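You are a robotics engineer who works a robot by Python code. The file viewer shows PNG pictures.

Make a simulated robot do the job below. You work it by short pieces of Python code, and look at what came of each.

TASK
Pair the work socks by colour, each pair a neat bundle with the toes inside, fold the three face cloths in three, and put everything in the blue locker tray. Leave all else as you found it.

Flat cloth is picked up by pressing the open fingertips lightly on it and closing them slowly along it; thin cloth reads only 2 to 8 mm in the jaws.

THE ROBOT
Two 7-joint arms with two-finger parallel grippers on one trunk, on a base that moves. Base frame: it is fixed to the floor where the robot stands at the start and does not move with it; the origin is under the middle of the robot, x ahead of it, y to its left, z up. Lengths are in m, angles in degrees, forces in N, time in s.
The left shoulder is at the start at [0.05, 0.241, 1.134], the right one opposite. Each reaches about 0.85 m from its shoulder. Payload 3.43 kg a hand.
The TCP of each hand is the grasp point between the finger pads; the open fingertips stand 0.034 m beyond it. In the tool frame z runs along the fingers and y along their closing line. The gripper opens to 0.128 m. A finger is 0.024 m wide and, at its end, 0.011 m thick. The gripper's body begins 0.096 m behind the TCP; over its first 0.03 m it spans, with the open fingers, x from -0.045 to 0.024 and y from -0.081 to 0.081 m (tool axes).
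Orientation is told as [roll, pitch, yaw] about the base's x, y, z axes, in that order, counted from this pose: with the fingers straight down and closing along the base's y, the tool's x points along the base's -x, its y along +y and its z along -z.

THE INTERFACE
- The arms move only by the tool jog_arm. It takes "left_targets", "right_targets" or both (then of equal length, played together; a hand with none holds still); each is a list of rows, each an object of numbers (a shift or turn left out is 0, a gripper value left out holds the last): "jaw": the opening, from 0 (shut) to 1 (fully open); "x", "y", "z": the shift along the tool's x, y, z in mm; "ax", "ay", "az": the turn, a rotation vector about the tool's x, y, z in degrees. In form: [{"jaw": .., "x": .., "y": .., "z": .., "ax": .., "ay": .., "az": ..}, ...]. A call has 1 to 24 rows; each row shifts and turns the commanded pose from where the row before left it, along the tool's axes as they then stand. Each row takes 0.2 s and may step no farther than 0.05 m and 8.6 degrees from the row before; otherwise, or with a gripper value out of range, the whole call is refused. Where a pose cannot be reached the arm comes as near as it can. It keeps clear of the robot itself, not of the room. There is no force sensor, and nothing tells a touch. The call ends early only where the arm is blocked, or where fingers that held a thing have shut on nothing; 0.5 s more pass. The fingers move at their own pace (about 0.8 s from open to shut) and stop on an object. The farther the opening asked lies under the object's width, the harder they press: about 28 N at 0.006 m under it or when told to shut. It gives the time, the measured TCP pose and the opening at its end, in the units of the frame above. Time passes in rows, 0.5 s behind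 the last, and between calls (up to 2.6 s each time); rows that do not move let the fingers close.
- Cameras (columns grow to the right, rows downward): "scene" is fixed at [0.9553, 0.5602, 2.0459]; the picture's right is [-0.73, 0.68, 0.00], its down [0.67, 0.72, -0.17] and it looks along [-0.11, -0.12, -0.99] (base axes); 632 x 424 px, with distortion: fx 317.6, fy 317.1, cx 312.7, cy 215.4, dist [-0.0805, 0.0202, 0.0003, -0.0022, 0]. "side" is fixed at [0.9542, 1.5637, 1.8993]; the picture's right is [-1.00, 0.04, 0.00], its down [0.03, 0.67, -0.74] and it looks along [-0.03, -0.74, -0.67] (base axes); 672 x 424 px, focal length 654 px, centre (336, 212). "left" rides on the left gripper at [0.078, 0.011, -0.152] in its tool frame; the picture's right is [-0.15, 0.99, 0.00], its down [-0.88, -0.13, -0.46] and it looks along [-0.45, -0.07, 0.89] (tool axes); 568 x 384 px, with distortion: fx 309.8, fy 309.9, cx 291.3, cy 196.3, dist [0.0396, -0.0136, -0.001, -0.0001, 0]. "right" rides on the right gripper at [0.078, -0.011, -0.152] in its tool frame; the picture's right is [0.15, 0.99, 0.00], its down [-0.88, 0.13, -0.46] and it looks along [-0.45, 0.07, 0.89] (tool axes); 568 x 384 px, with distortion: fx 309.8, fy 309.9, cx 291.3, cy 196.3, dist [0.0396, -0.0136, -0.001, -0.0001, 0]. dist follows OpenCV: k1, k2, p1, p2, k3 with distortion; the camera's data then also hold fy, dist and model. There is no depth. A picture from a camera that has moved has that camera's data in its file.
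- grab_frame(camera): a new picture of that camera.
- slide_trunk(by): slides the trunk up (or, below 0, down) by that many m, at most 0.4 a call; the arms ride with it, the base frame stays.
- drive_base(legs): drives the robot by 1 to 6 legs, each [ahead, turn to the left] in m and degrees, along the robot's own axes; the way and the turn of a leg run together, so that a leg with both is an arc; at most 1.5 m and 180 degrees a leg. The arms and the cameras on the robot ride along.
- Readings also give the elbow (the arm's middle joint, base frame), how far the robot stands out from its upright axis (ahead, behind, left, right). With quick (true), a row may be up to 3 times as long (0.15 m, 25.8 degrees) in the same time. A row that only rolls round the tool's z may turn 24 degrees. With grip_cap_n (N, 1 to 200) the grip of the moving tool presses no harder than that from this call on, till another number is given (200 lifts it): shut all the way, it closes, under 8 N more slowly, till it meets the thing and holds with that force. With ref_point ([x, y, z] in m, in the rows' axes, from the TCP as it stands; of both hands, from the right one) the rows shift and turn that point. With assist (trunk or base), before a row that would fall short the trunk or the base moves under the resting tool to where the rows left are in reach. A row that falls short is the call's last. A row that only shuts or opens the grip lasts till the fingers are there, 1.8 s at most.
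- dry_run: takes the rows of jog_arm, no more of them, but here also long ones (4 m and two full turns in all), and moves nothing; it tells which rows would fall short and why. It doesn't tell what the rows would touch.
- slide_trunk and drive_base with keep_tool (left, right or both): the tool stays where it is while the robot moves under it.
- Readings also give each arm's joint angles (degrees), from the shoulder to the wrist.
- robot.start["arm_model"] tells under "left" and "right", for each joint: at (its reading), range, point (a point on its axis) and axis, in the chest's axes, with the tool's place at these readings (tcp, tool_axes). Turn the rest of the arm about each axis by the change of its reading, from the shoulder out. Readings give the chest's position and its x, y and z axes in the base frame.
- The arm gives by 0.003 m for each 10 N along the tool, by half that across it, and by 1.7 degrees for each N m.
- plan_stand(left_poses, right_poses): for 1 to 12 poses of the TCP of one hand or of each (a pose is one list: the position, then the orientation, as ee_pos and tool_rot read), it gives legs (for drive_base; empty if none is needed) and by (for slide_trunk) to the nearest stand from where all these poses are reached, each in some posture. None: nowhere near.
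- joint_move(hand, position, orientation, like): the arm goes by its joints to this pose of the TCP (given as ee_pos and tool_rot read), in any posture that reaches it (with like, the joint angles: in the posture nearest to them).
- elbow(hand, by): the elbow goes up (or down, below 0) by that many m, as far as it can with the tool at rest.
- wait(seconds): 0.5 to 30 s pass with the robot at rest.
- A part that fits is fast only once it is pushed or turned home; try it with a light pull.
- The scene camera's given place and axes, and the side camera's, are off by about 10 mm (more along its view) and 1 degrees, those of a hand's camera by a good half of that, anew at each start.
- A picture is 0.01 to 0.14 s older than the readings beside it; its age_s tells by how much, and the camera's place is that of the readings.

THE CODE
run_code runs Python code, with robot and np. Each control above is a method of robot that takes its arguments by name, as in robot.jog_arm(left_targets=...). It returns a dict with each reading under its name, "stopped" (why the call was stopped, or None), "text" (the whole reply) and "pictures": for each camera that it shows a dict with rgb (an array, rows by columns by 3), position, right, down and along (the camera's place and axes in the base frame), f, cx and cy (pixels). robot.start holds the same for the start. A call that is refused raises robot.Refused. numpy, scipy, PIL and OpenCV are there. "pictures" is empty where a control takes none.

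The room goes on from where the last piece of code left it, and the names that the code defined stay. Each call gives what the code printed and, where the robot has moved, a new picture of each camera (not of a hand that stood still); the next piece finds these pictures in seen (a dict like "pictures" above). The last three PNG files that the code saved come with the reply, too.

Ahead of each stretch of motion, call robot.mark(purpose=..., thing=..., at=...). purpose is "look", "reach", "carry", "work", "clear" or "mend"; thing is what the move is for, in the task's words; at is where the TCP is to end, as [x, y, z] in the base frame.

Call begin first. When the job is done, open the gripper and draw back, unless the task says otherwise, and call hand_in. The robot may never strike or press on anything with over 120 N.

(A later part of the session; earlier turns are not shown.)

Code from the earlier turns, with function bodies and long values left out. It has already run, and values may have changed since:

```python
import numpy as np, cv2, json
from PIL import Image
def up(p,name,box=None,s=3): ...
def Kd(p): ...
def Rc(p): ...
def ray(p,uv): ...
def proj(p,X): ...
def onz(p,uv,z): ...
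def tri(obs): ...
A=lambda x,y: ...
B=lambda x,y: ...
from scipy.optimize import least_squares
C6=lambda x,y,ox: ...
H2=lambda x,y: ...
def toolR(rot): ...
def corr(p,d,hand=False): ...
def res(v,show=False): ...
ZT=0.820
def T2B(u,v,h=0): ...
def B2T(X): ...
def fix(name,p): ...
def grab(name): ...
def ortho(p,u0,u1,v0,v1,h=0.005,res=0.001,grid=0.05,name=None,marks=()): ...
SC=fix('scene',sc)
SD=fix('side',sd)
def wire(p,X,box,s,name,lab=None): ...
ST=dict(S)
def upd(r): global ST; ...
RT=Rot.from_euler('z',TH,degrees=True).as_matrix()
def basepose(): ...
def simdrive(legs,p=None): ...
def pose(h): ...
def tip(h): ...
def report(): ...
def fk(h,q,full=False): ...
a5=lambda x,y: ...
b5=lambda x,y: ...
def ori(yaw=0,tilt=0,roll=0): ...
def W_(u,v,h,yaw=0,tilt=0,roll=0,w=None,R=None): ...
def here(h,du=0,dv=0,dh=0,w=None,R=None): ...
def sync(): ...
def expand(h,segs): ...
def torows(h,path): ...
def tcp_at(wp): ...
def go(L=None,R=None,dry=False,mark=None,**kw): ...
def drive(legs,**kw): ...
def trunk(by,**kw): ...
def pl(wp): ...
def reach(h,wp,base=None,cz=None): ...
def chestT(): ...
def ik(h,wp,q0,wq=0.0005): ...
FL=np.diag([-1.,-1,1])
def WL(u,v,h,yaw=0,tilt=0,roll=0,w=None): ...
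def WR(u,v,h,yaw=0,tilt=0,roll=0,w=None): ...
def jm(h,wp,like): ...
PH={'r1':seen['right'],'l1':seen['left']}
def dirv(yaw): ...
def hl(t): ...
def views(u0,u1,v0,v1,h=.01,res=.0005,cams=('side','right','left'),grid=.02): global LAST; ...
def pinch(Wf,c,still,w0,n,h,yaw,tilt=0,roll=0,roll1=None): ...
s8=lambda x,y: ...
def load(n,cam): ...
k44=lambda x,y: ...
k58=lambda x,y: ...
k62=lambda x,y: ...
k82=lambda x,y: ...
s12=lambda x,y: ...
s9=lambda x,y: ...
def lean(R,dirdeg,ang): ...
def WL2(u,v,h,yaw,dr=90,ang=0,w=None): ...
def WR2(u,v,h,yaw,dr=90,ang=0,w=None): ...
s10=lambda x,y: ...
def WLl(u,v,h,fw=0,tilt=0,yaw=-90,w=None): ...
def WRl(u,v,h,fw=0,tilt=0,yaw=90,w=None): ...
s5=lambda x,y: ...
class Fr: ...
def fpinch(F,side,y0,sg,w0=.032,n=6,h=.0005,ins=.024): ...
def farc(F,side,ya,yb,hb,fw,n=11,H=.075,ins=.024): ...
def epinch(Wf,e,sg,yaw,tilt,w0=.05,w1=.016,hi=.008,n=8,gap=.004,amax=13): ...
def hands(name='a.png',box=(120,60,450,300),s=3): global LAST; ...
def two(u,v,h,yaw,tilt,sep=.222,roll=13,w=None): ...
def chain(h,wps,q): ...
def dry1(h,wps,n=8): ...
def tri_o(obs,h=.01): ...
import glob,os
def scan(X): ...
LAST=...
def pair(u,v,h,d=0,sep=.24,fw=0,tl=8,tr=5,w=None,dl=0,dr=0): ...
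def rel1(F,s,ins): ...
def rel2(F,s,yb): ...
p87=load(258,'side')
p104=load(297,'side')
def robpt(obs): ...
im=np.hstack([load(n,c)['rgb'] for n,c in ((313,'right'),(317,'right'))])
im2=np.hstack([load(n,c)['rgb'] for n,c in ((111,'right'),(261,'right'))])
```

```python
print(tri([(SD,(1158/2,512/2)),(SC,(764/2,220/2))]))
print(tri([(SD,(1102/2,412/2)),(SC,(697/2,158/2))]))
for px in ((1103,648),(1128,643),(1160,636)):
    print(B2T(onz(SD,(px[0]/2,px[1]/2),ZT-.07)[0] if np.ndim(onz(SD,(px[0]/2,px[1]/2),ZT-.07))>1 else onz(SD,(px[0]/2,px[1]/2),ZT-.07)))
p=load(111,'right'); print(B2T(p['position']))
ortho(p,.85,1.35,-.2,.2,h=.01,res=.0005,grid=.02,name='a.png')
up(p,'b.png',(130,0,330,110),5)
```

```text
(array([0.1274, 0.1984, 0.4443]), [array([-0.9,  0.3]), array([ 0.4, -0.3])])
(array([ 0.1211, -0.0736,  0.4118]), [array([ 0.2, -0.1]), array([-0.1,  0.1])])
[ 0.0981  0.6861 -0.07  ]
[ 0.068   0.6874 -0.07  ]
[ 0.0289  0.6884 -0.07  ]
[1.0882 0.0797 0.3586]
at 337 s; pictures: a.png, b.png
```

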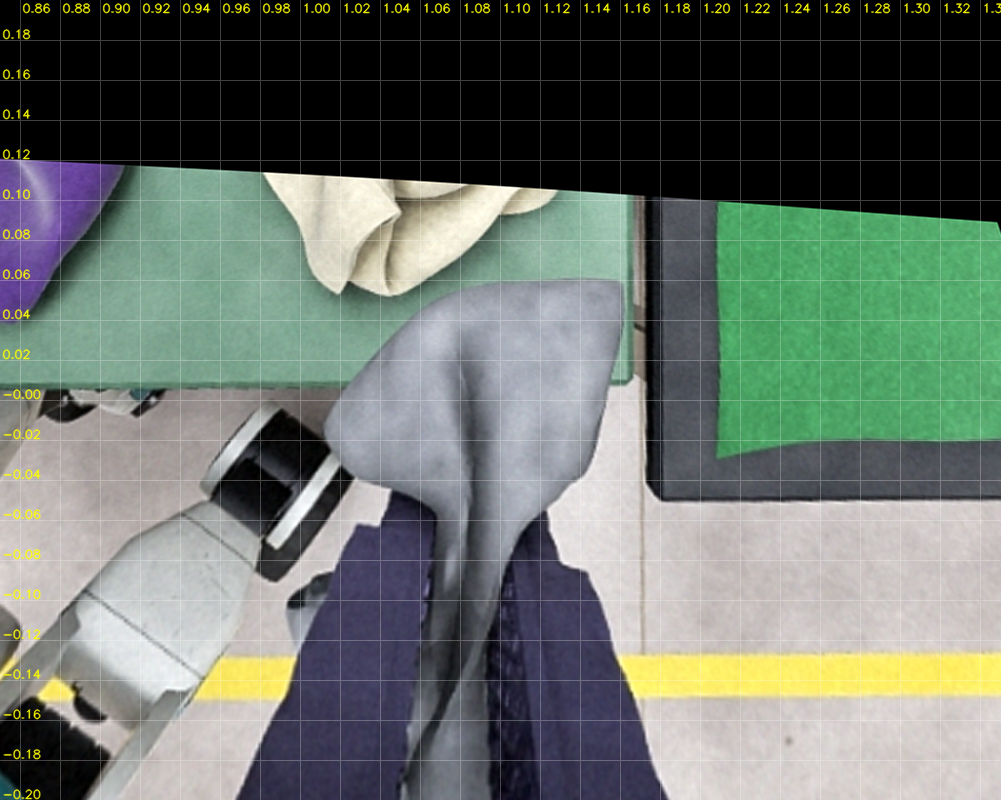

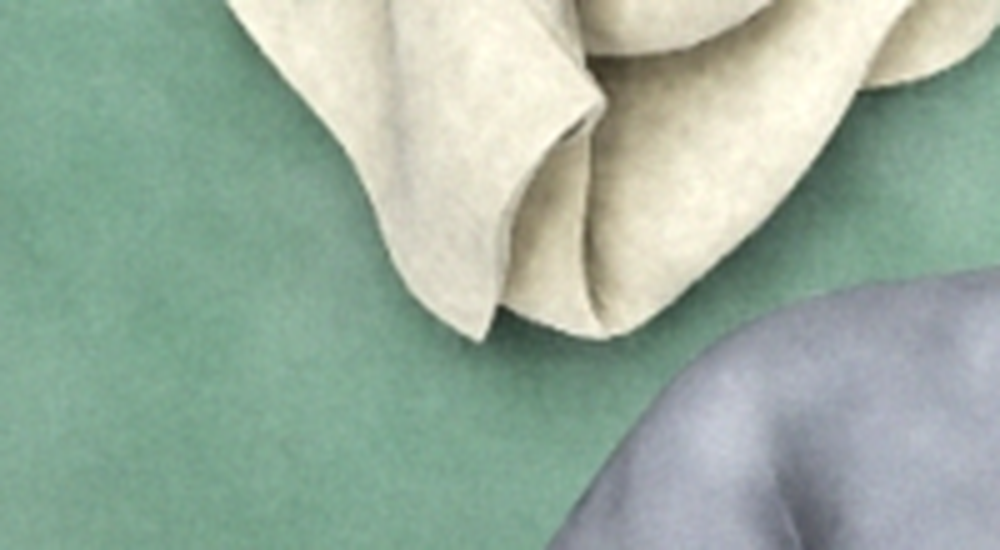

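```python
for hd in (62,64,66):
    a,b=two(.817,.504,.02,0,34,sep=.224,roll=12)
    print(hd,reach('left',a,(.702,-.163,hd)),reach('right',b,(.702,-.163,hd)),reach('left',WL(1.034,.28,.005,-125,16),(.702,-.163,hd)))
a,b=two(.445,.29,.155,18,22,sep=.224)
L=[(a,8,[(.344,.205,.10)])]; R=[(b,8,[(.567,.20,.10)])]
r=go(L,R,dry=True)
if 'every row' in r['text']:
    go(L,R,mark=('carry','purple face cloth'))
    if min(ST['left_grip_width'],ST['right_grip_width'])>.006:
        robot.mark(purpose='carry',thing='purple face cloth',at=[float(x) for x in T2B(.90,.31,.19)])
        drive([[0,-40]])
    hands(box=(0,0,568,300),s=2)
```

```text
62 0.394 0.595 0.567
64 0.402 0.586 0.576
66 0.41 0.578 0.584
rows 8 max step 26 mm 2.8 deg
every row is in reach
rows 8 max step 26 mm 2.8 deg
  left tip [0.3387 0.2541 0.1544] err mm [ 0.3 -1.2 -0.5] deg 0.3 w 0.0102
  right tip [0.5506 0.3248 0.1548] err mm [-1.   0.2 -0.1] deg 0.2 w 0.0122
STOPPED: stopped in leg 1: the robot was blocked (the scanner: something stands in the base's way); the commanded pose is now the measured one
["stopped in leg 1: the robot was blocked (the scanner: something stands in the base's way); the commanded pose is now the measured one"]
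t 346.0 base [ 0.701 -0.161 68.478] chest z 1.1327 out [0.53, 0.28, 0.58, 0.38]
left tip [0.6498 0.3889 0.1541] z [ 0.32  0.28 -0.91] y [-0.9   0.38 -0.2 ] w 0.0102 q [94.5, 66.5, -78.6, 116.2, 88.8, -79.8, 51.6] elb [0.29 0.21 0.33]
right tip [0.8628 0.3211 0.1543] z [-0.1   0.41 -0.91] y [ 0.95 -0.21 -0.21] w 0.0118 q [102.3, 20.3, -88.9, 99.5, -95.4, 75.4, 74.9] elb [1.13 0.04 0.38]
at 346 s; pictures: scene, right, left, side
```

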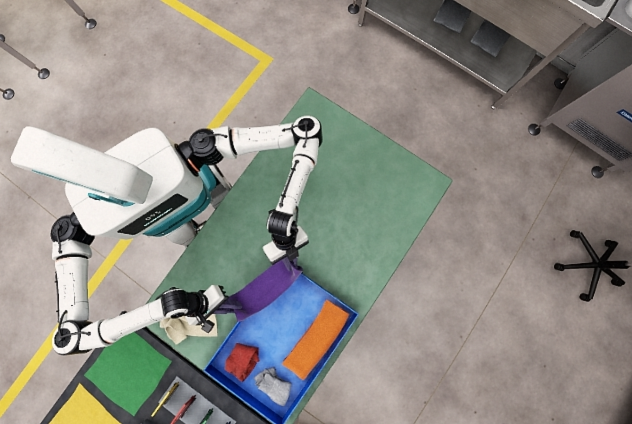

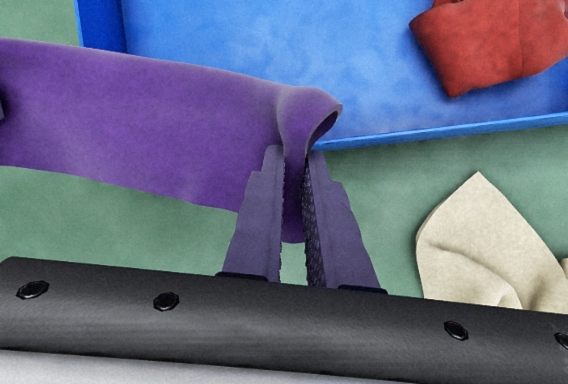

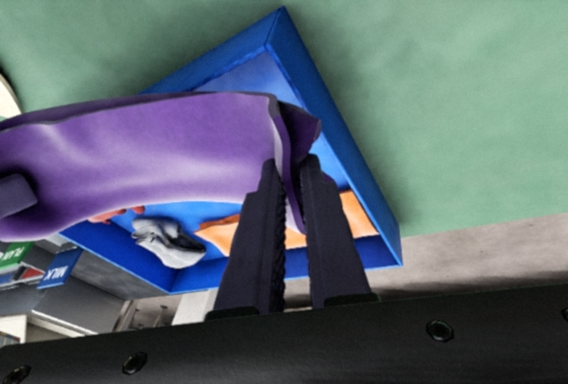

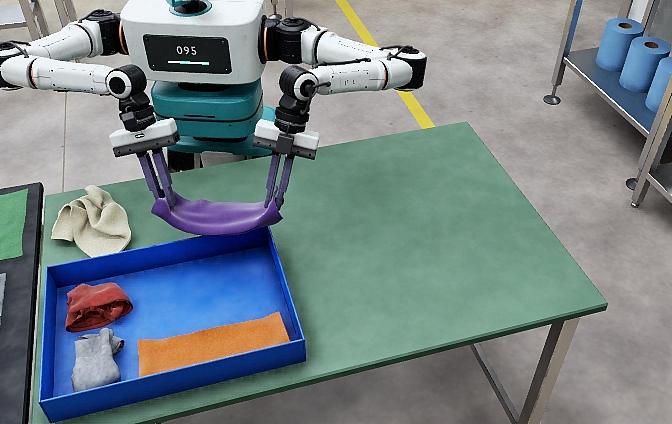

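```python
for t in (26,28,30,32):
    a,b=two(.817,.504,.02,0,t,sep=.224,roll=12); print(t,reach('left',a),reach('right',b))
a1,b1=two(.815,.485,.115,0,27,sep=.224,roll=12)
a2,b2=two(.817,.504,.018,0,29,sep=.224,roll=12)
L=[(a1,6,[(.69,.46,.16)]),(a2,5)]; R=[(b1,6,[(.91,.44,.16)]),(b2,5)]
r=go(L,R,dry=True)
if 'every row' in r['text']:
    go(L,R,mark=('carry','purple face cloth'))
    hands(box=(0,0,568,300),s=2); up(LAST['side'],'b.png',(60,200,330,400),4); report()
```

```text
26 0.446 0.595
28 0.438 0.588
30 0.432 0.58
32 0.425 0.573
rows 11 max step 31 mm 3.2 deg
every row is in reach
rows 11 max step 31 mm 3.2 deg
  left tip [0.7048 0.5031 0.0196] err mm [-0.3 -1.   1.5] deg 0.2 w 0.0102
  right tip [0.9289 0.5038 0.0214] err mm [-0.2 -0.5  3.2] deg 0.6 w 0.0122
t 348.7 base [ 0.701 -0.161 68.478] chest z 1.1304 out [0.72, 0.28, 0.52, 0.31]
left tip [0.7048 0.5031 0.0196] z [ 0.21  0.48 -0.85] y [-0.98  0.1  -0.18] w 0.0102 q [80.9, 48.4, -88.6, 97.3, 58.6, -64.9, 73.9] elb [0.37 0.26 0.28]
right tip [0.9289 0.5038 0.0214] z [-0.21  0.48 -0.85] y [ 0.98  0.1  -0.18] w 0.0122 q [82.9, 3.9, -87.7, 43.6, -93.1, 54.6, 14.4] elb [1.06 0.08 0.27]
at 349 s; pictures: scene, right, left, side, b.png
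```

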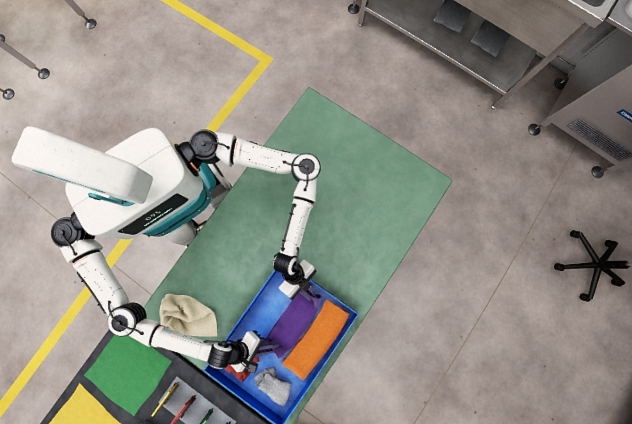

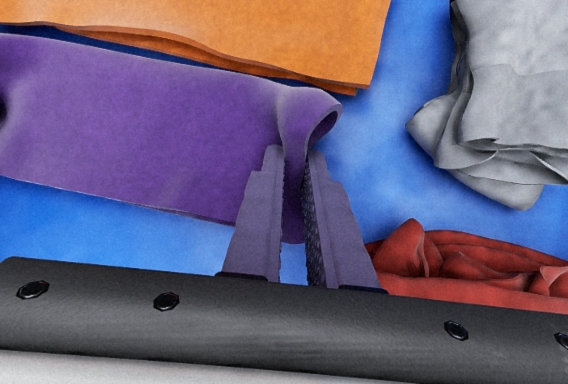

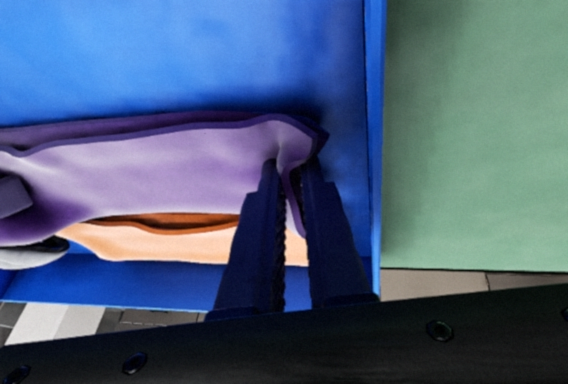

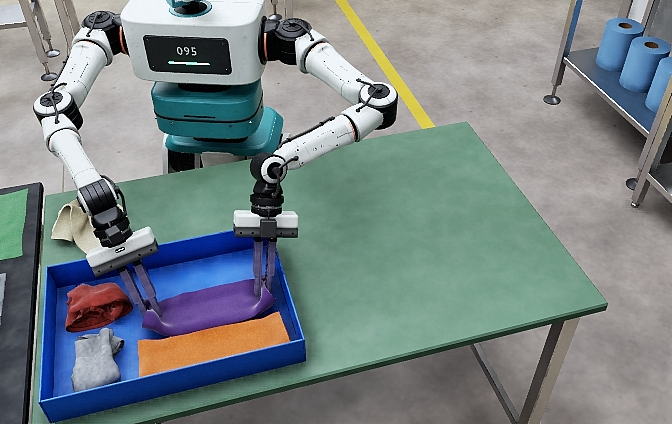

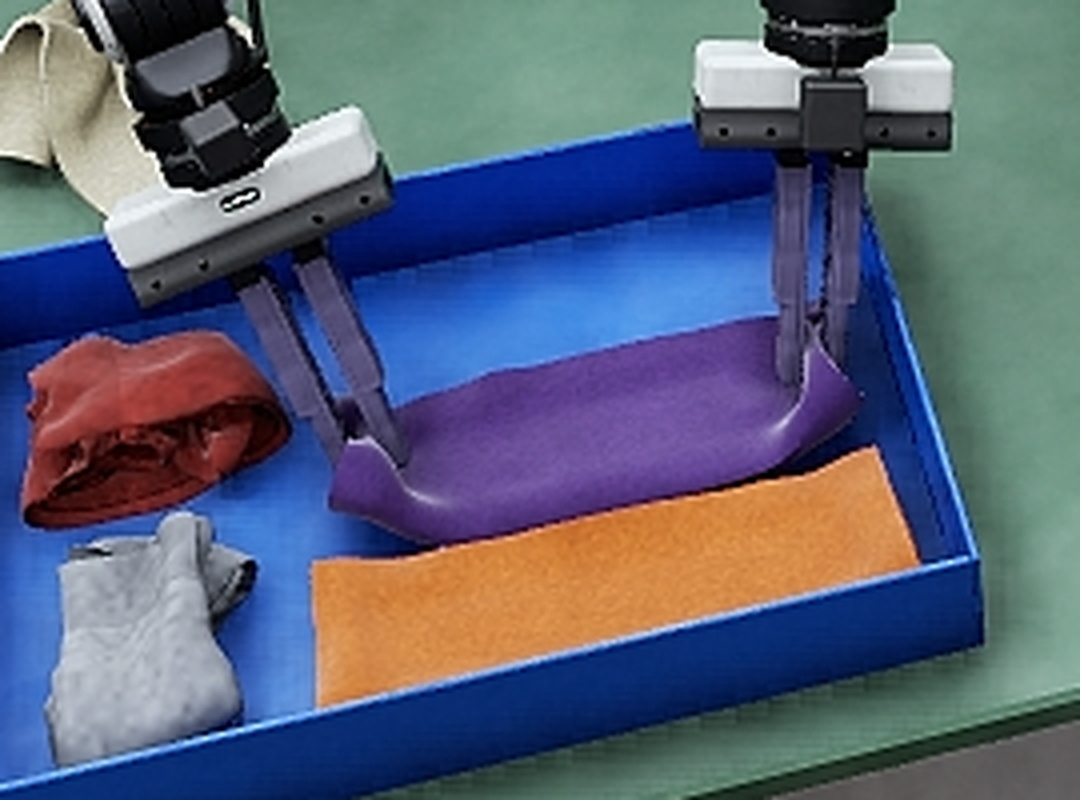

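```python
L=[(WL(.708,.504,.018,0,29,-11,w=.030),4),(None,1),(WL(.707,.495,.06,0,28,-8),3),(WL(.90,.35,.13,-85,14,0,w=.032),12,[(.71,.47,.15)])]
R=[(WR(.930,.504,.018,0,29,11,w=.032),4),(None,1),(WR(.934,.495,.06,0,28,9),3),(WR(1.11,.165,.13,40,5,0,w=.032),12,[(.94,.46,.16)])]
r=go(L,R,dry=True)
if 'every row' in r['text']:
    go(L,R,mark=('clear','purple face cloth'))
    views(.92,1.20,.02,.36,h=.01,res=.0004,cams=('right','left'))
    PH['r7']=LAST['right']; PH['l7']=LAST['left']
    ortho(grab('side'),.64,1.14,.33,.70,h=.02,res=.0006,grid=.02,name='c.png')
```

```text
rows 20 max step 33 mm 6.9 deg
every row is in reach
rows 20 max step 33 mm 6.9 deg
  left tip [0.8998 0.3493 0.1303] err mm [-0.3 -0.7  0.3] deg 0.2 w 0.0304
  right tip [1.1094 0.1646 0.1305] err mm [-0.6 -0.3  0.5] deg 0.1 w 0.0323
at 353 s; pictures: scene, right, left, side, a.png, b.png, c.png
```

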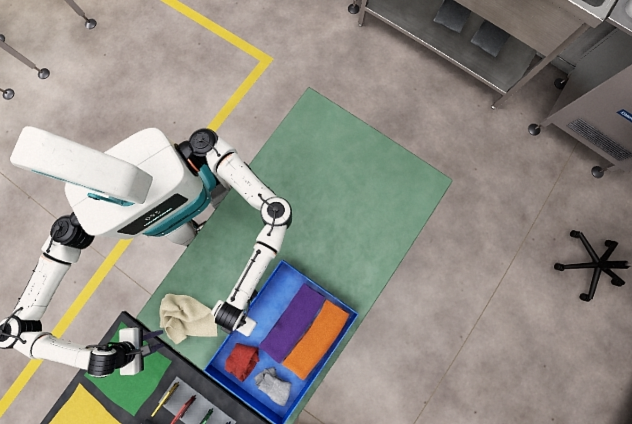

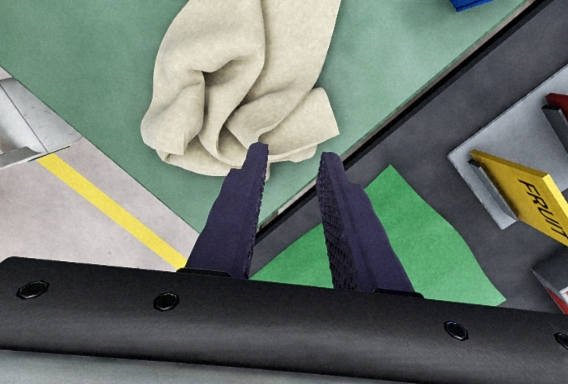

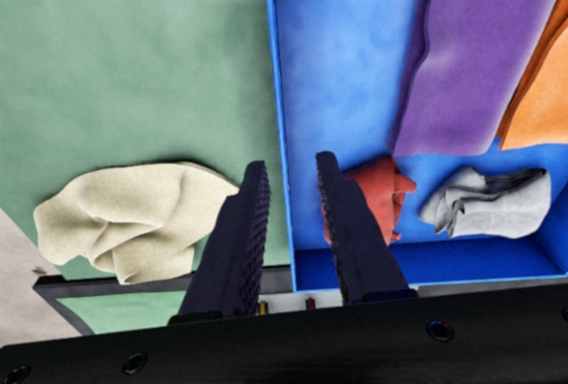

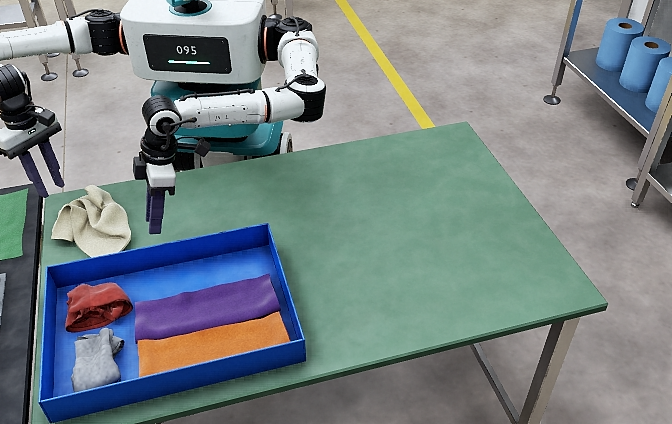

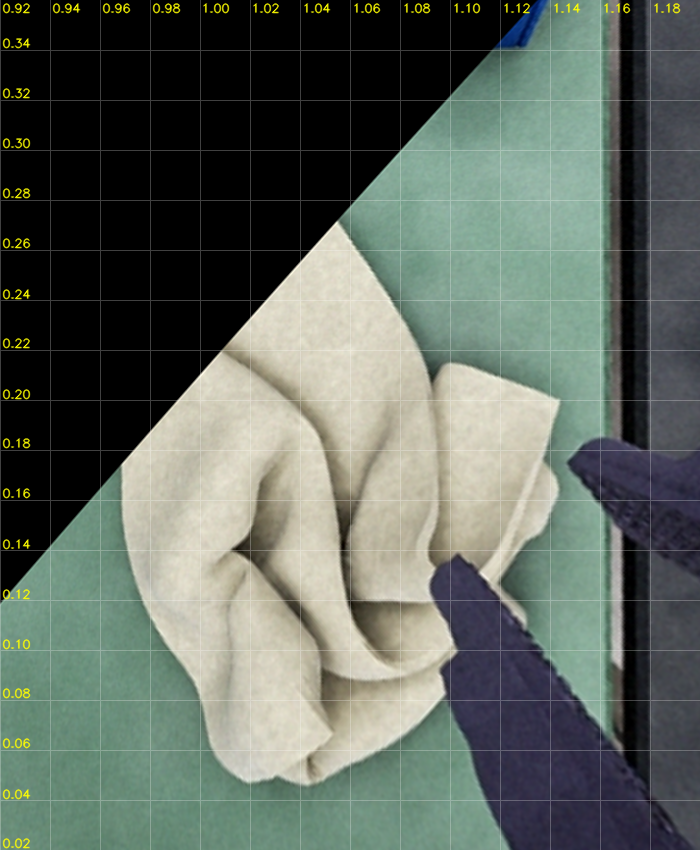

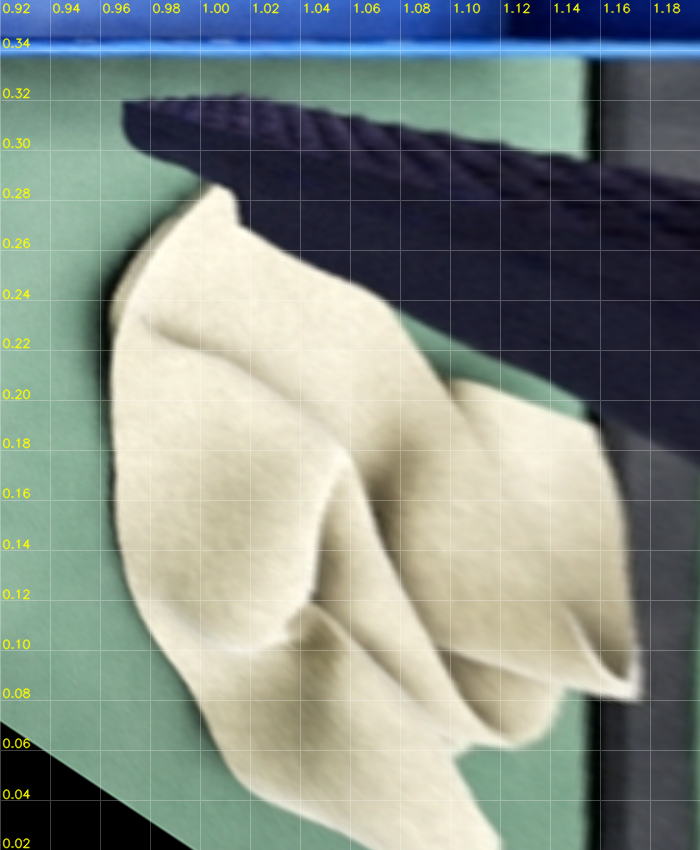

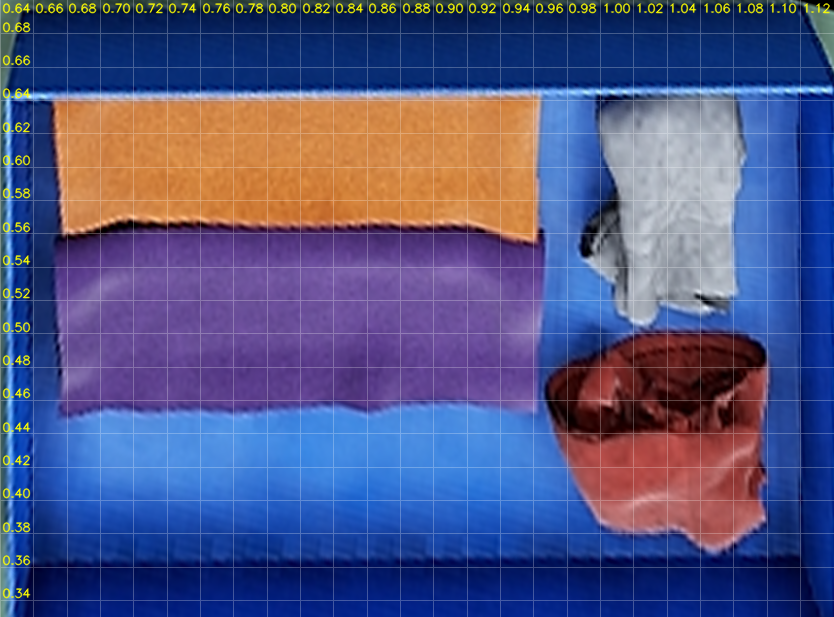

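```python
def enh(p,name,box,s,lo=110,hi=245):
    im=np.array(Image.fromarray(p['rgb']).crop(box).resize(((box[2]-box[0])*s,(box[3]-box[1])*s),Image.LANCZOS)).astype(float)
    Image.fromarray(np.clip((im-lo)/(hi-lo)*255,0,255).astype('u1')).save(name)
enh(PH['r7'],'a.png',(130,0,360,190),6,90,230)
enh(grab('side'),'b.png',(45,178,140,262),12,70,230)
enh(PH['l7'],'c.png',(25,150,255,295),5,110,255)
print(tri_o([(PH['r7'],(1.1435,.200)),(PH['r4'],(1.152,.197)),(PH['r6'],(1.155,.197))]))
print(tri_o([(PH['r7'],(1.10,.215)),(PH['r4'],(1.104,.214))]))
```

```text
(array([1.1403, 0.2006, 0.0236]), [0.6, 0.4, 0.3])
(array([1.0995, 0.2151, 0.0159]), [0.4, 0.4])
at 353 s; pictures: a.png, b.png, c.png
```

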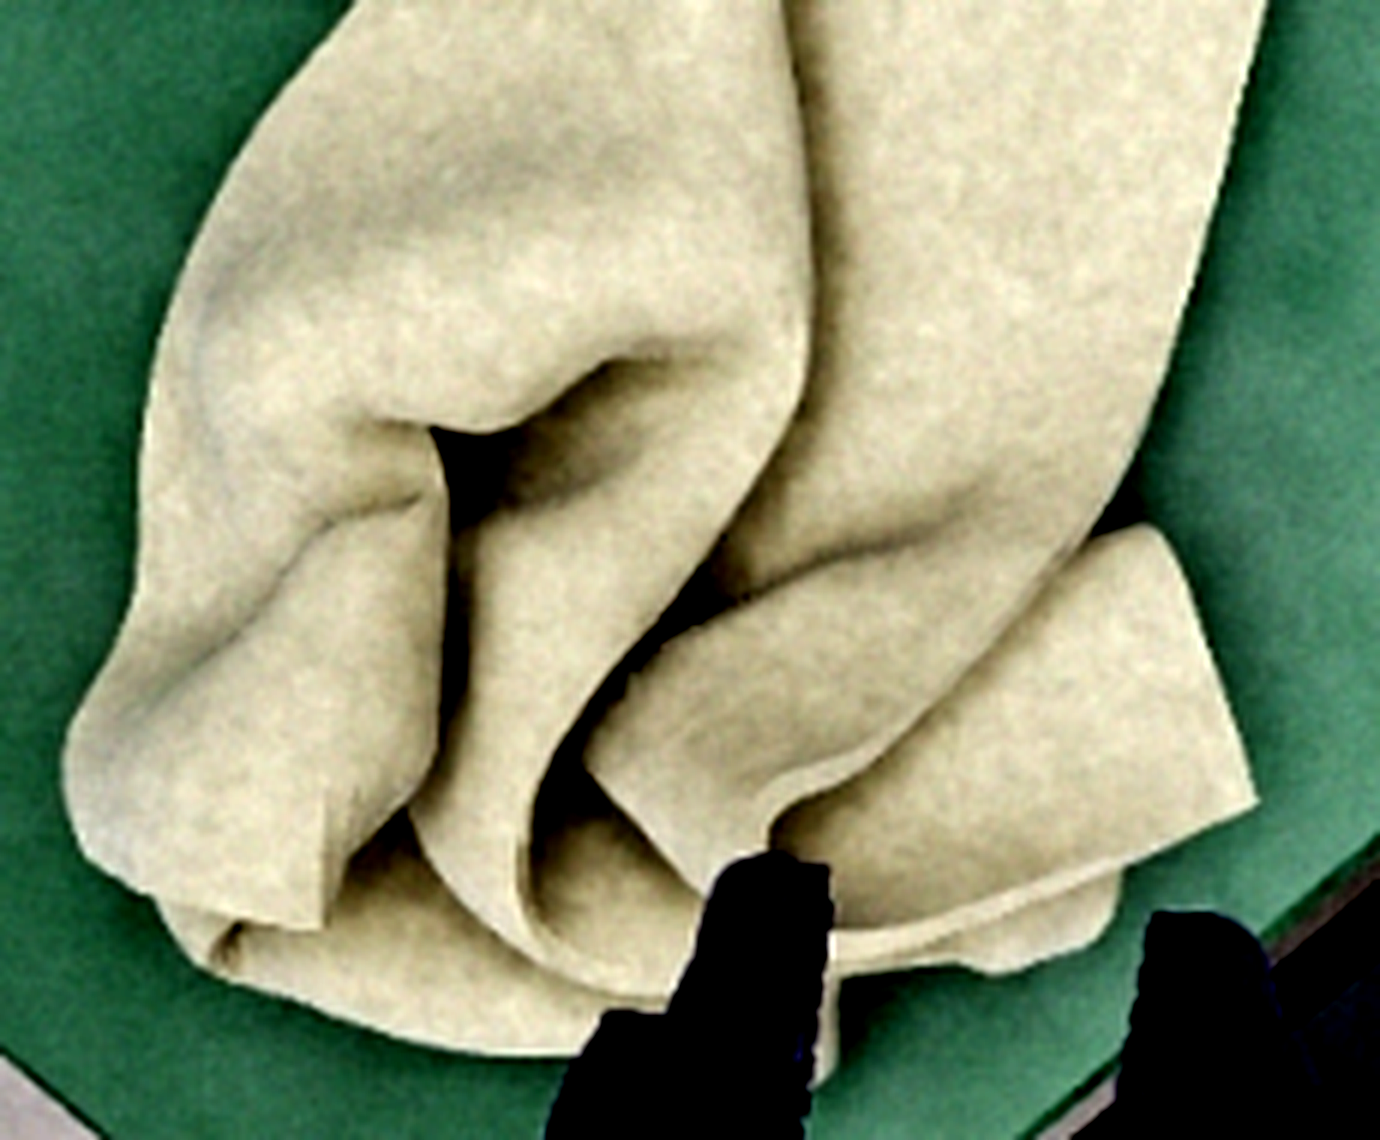

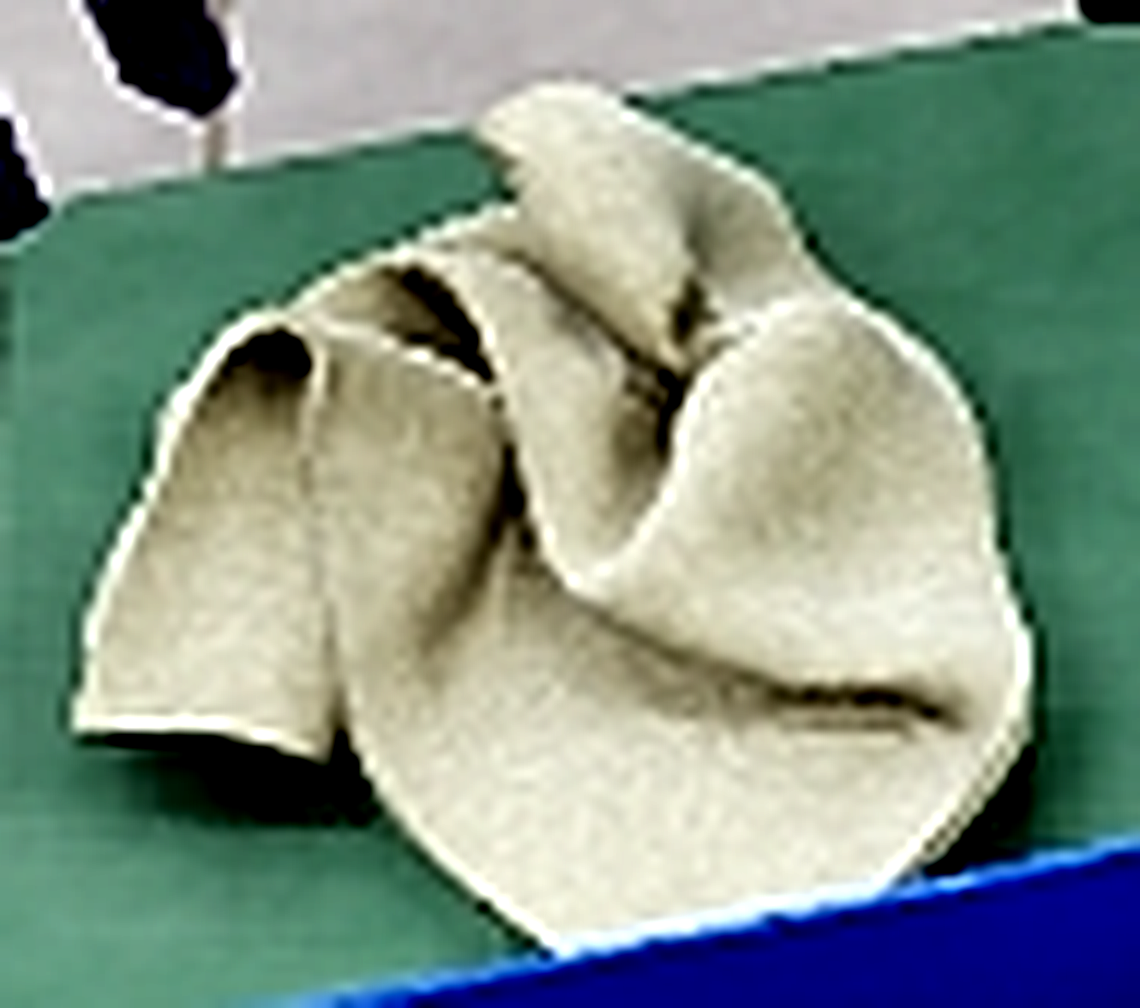

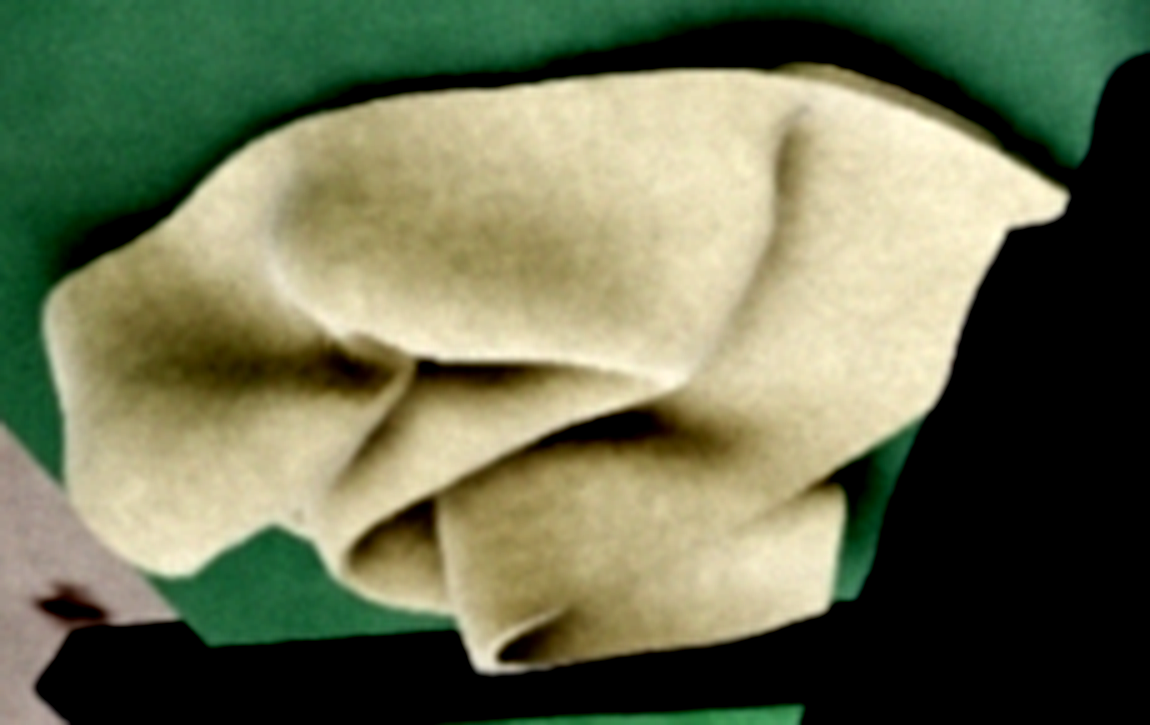

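```python
E2=np.array([1.131,.181]); n2=dirv(162)
def WC2(x,h,w=None,ln=25):
    c=E2+n2*x; return W_(*c,h,w=w,R=lean(ori(162)@FL,162,ln))
L=[(WL(1.032,.278,.05,-122,18,w=.034),16,[(1.0,.29,.14)])]
R=[(WC2(-.006,.07,.03),16)]
r=go(L+[(WL(1.04,.272,.004,-122,18),3)],R+[(WC2(.008,.024),3)],dry=True)
if 'every row' in r['text']:
    go(L,R,mark=('reach','cream face cloth'))
    LAST={c:grab(c) for c in ('left','right','side')}
    ortho(LAST['left'],.96,1.12,.20,.35,h=.005,res=.0002,grid=.01,name='a.png')
    ortho(LAST['right'],1.05,1.19,.12,.26,h=.03,res=.0002,grid=.01,name='b.png')
    report()
```

```text
rows 19 max step 16 mm 7.7 deg
every row is in reach
rows 16 max step 12 mm 7.7 deg
  left tip [1.032  0.2781 0.0499] err mm [ 0.   0.2 -0.1] deg 0.2 w 0.0333
  right tip [1.136  0.1783 0.0698] err mm [-0.6 -0.7 -0.2] deg 0.3 w 0.0291
t 356.8 base [ 0.701 -0.161 68.478] chest z 1.1327 out [0.61, 0.28, 0.3, 0.57]
left tip [1.032  0.2781 0.0499] z [ 0.26 -0.17 -0.95] y [ 0.53  0.85 -0.  ] w 0.0333 q [85.7, -10.4, -81.6, 43.6, 93.9, -81.0, -47.6] elb [0.68 0.23 0.29]
right tip [1.136  0.1783 0.0698] z [-0.41  0.13 -0.9 ] y [-0.86  0.28  0.43] w 0.0291 q [83.4, 63.5, -80.8, 90.4, -69.7, 83.6, -157.8] elb [ 1.25 -0.16  0.3 ]
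at 357 s; pictures: scene, right, left, side, a.png, b.png
```

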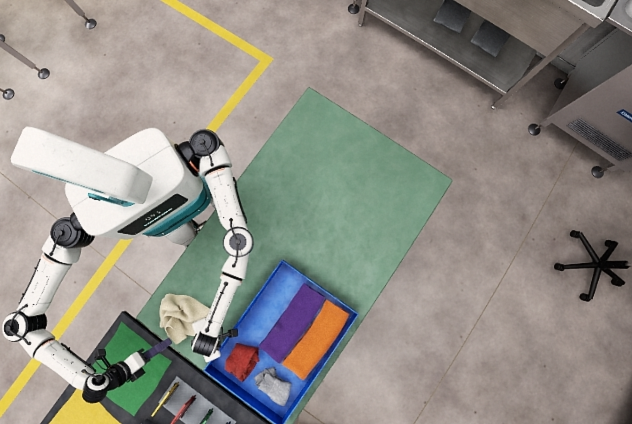

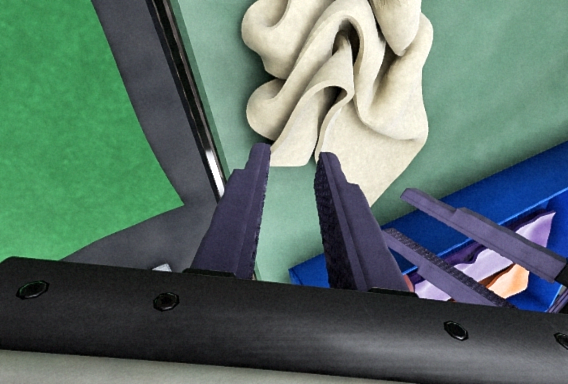

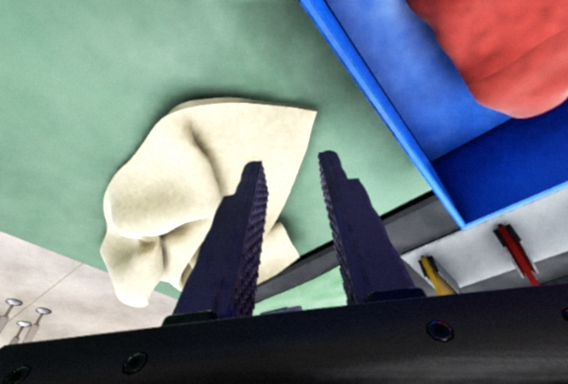

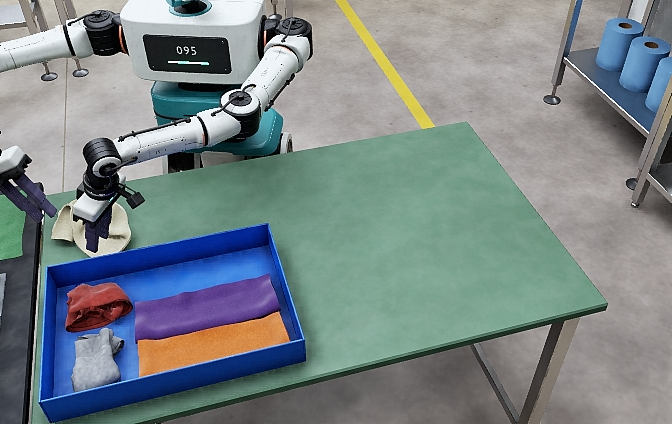

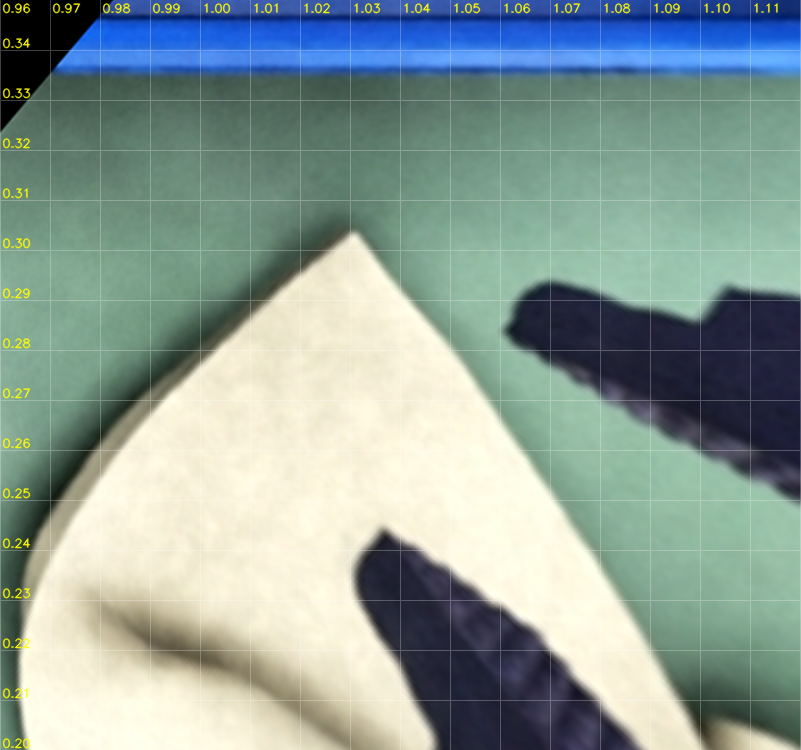

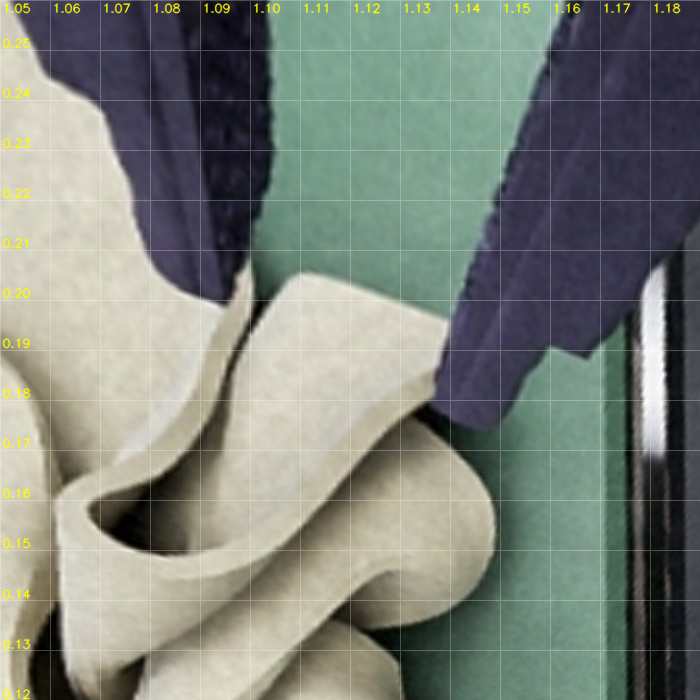

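```python
E2=np.array([1.128,.176])
cl=(1.042,.274)
L=[(WL(*cl,.02,-122,18),2),(WL(*cl,.0045,-122,18),2)]+pinch(WL,cl,1,.034,6,.004,-122,18)
R=[(WC2(-.004,.045),2),(WC2(0,.027),2)]+[(WC2(.010*(i-1)/6,.027-.005*(i-1)/6,max(0,.029*(1-i/6))),1) for i in range(1,8)]+[(None,1)]
r=go(L,R,dry=True)
if 'every row' in r['text']:
    go(L,R,mark=('reach','cream face cloth')); hands(box=(120,0,450,260))
```

```text
rows 12 max step 16 mm 0.0 deg
every row is in reach
rows 12 max step 16 mm 0.0 deg
  left tip [1.0359 0.2629 0.0071] err mm [ 0.6 -0.   3.1] deg 0.4 w 0.0051
  right tip [1.1175 0.1784 0.022 ] err mm [-1.  -0.7 -0. ] deg 0.1 w 0.0026
at 360 s; pictures: scene, right, left, side, a.png
```

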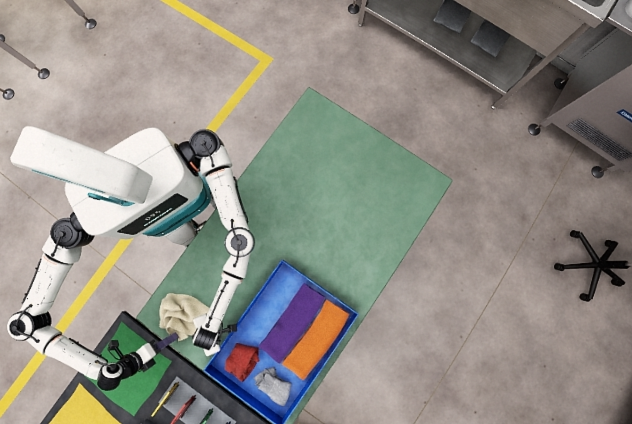

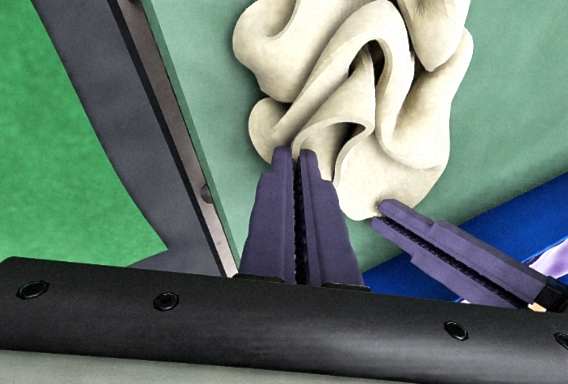

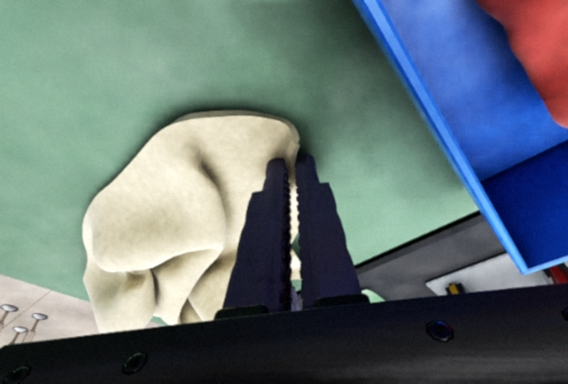

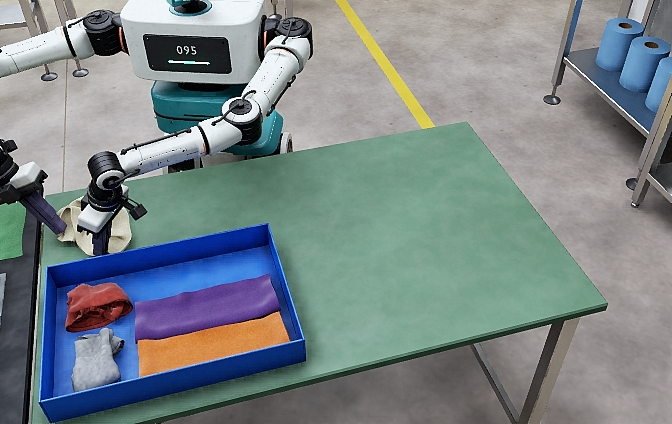

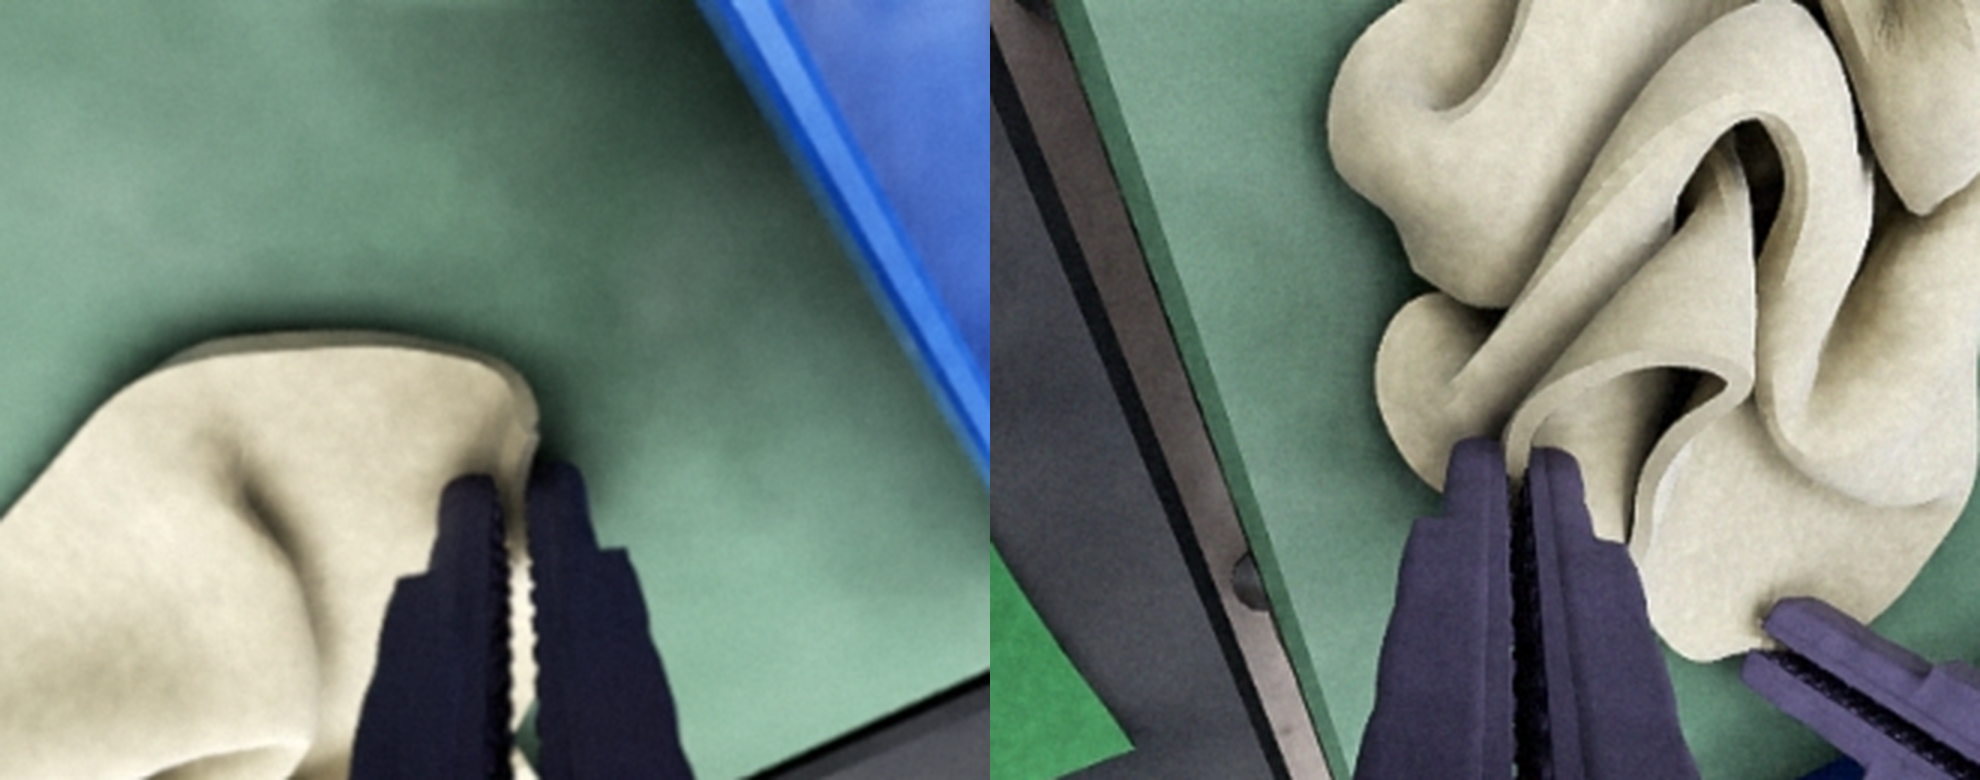

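```python
a1=W_(.93,.275,.16,R=lean(ori(-118,15),55,5)); b1=W_(1.075,.165,.17,R=lean(ori(108)@FL,150,10))
a2,b2=pair(.755,.285,.375,-32.5,.224,22,8,6,dl=10)
L=[(a1,8,[(1.02,.265,.11)]),(a2,11)]; R=[(b1,8,[(1.12,.175,.12)]),(b2,11)]
r=go(L,R,dry=True)
if 'every row' in r['text']:
    go(L,R,mark=('carry','cream face cloth')); hands(box=(60,0,508,300),s=2); up(LAST['side'],'b.png',(70,20,320,260),4)
```

```text
rows 19 max step 32 mm 6.9 deg
every row is in reach
rows 19 max step 32 mm 6.9 deg
  left tip [0.6602 0.3448 0.376 ] err mm [-0.3 -0.3  1.1] deg 0.2 w 0.0048
  right tip [0.8482 0.2253 0.3753] err mm [-1.3  0.5  0.3] deg 0.2 w 0.0026
at 367 s; pictures: scene, right, left, side, a.png, b.png
```

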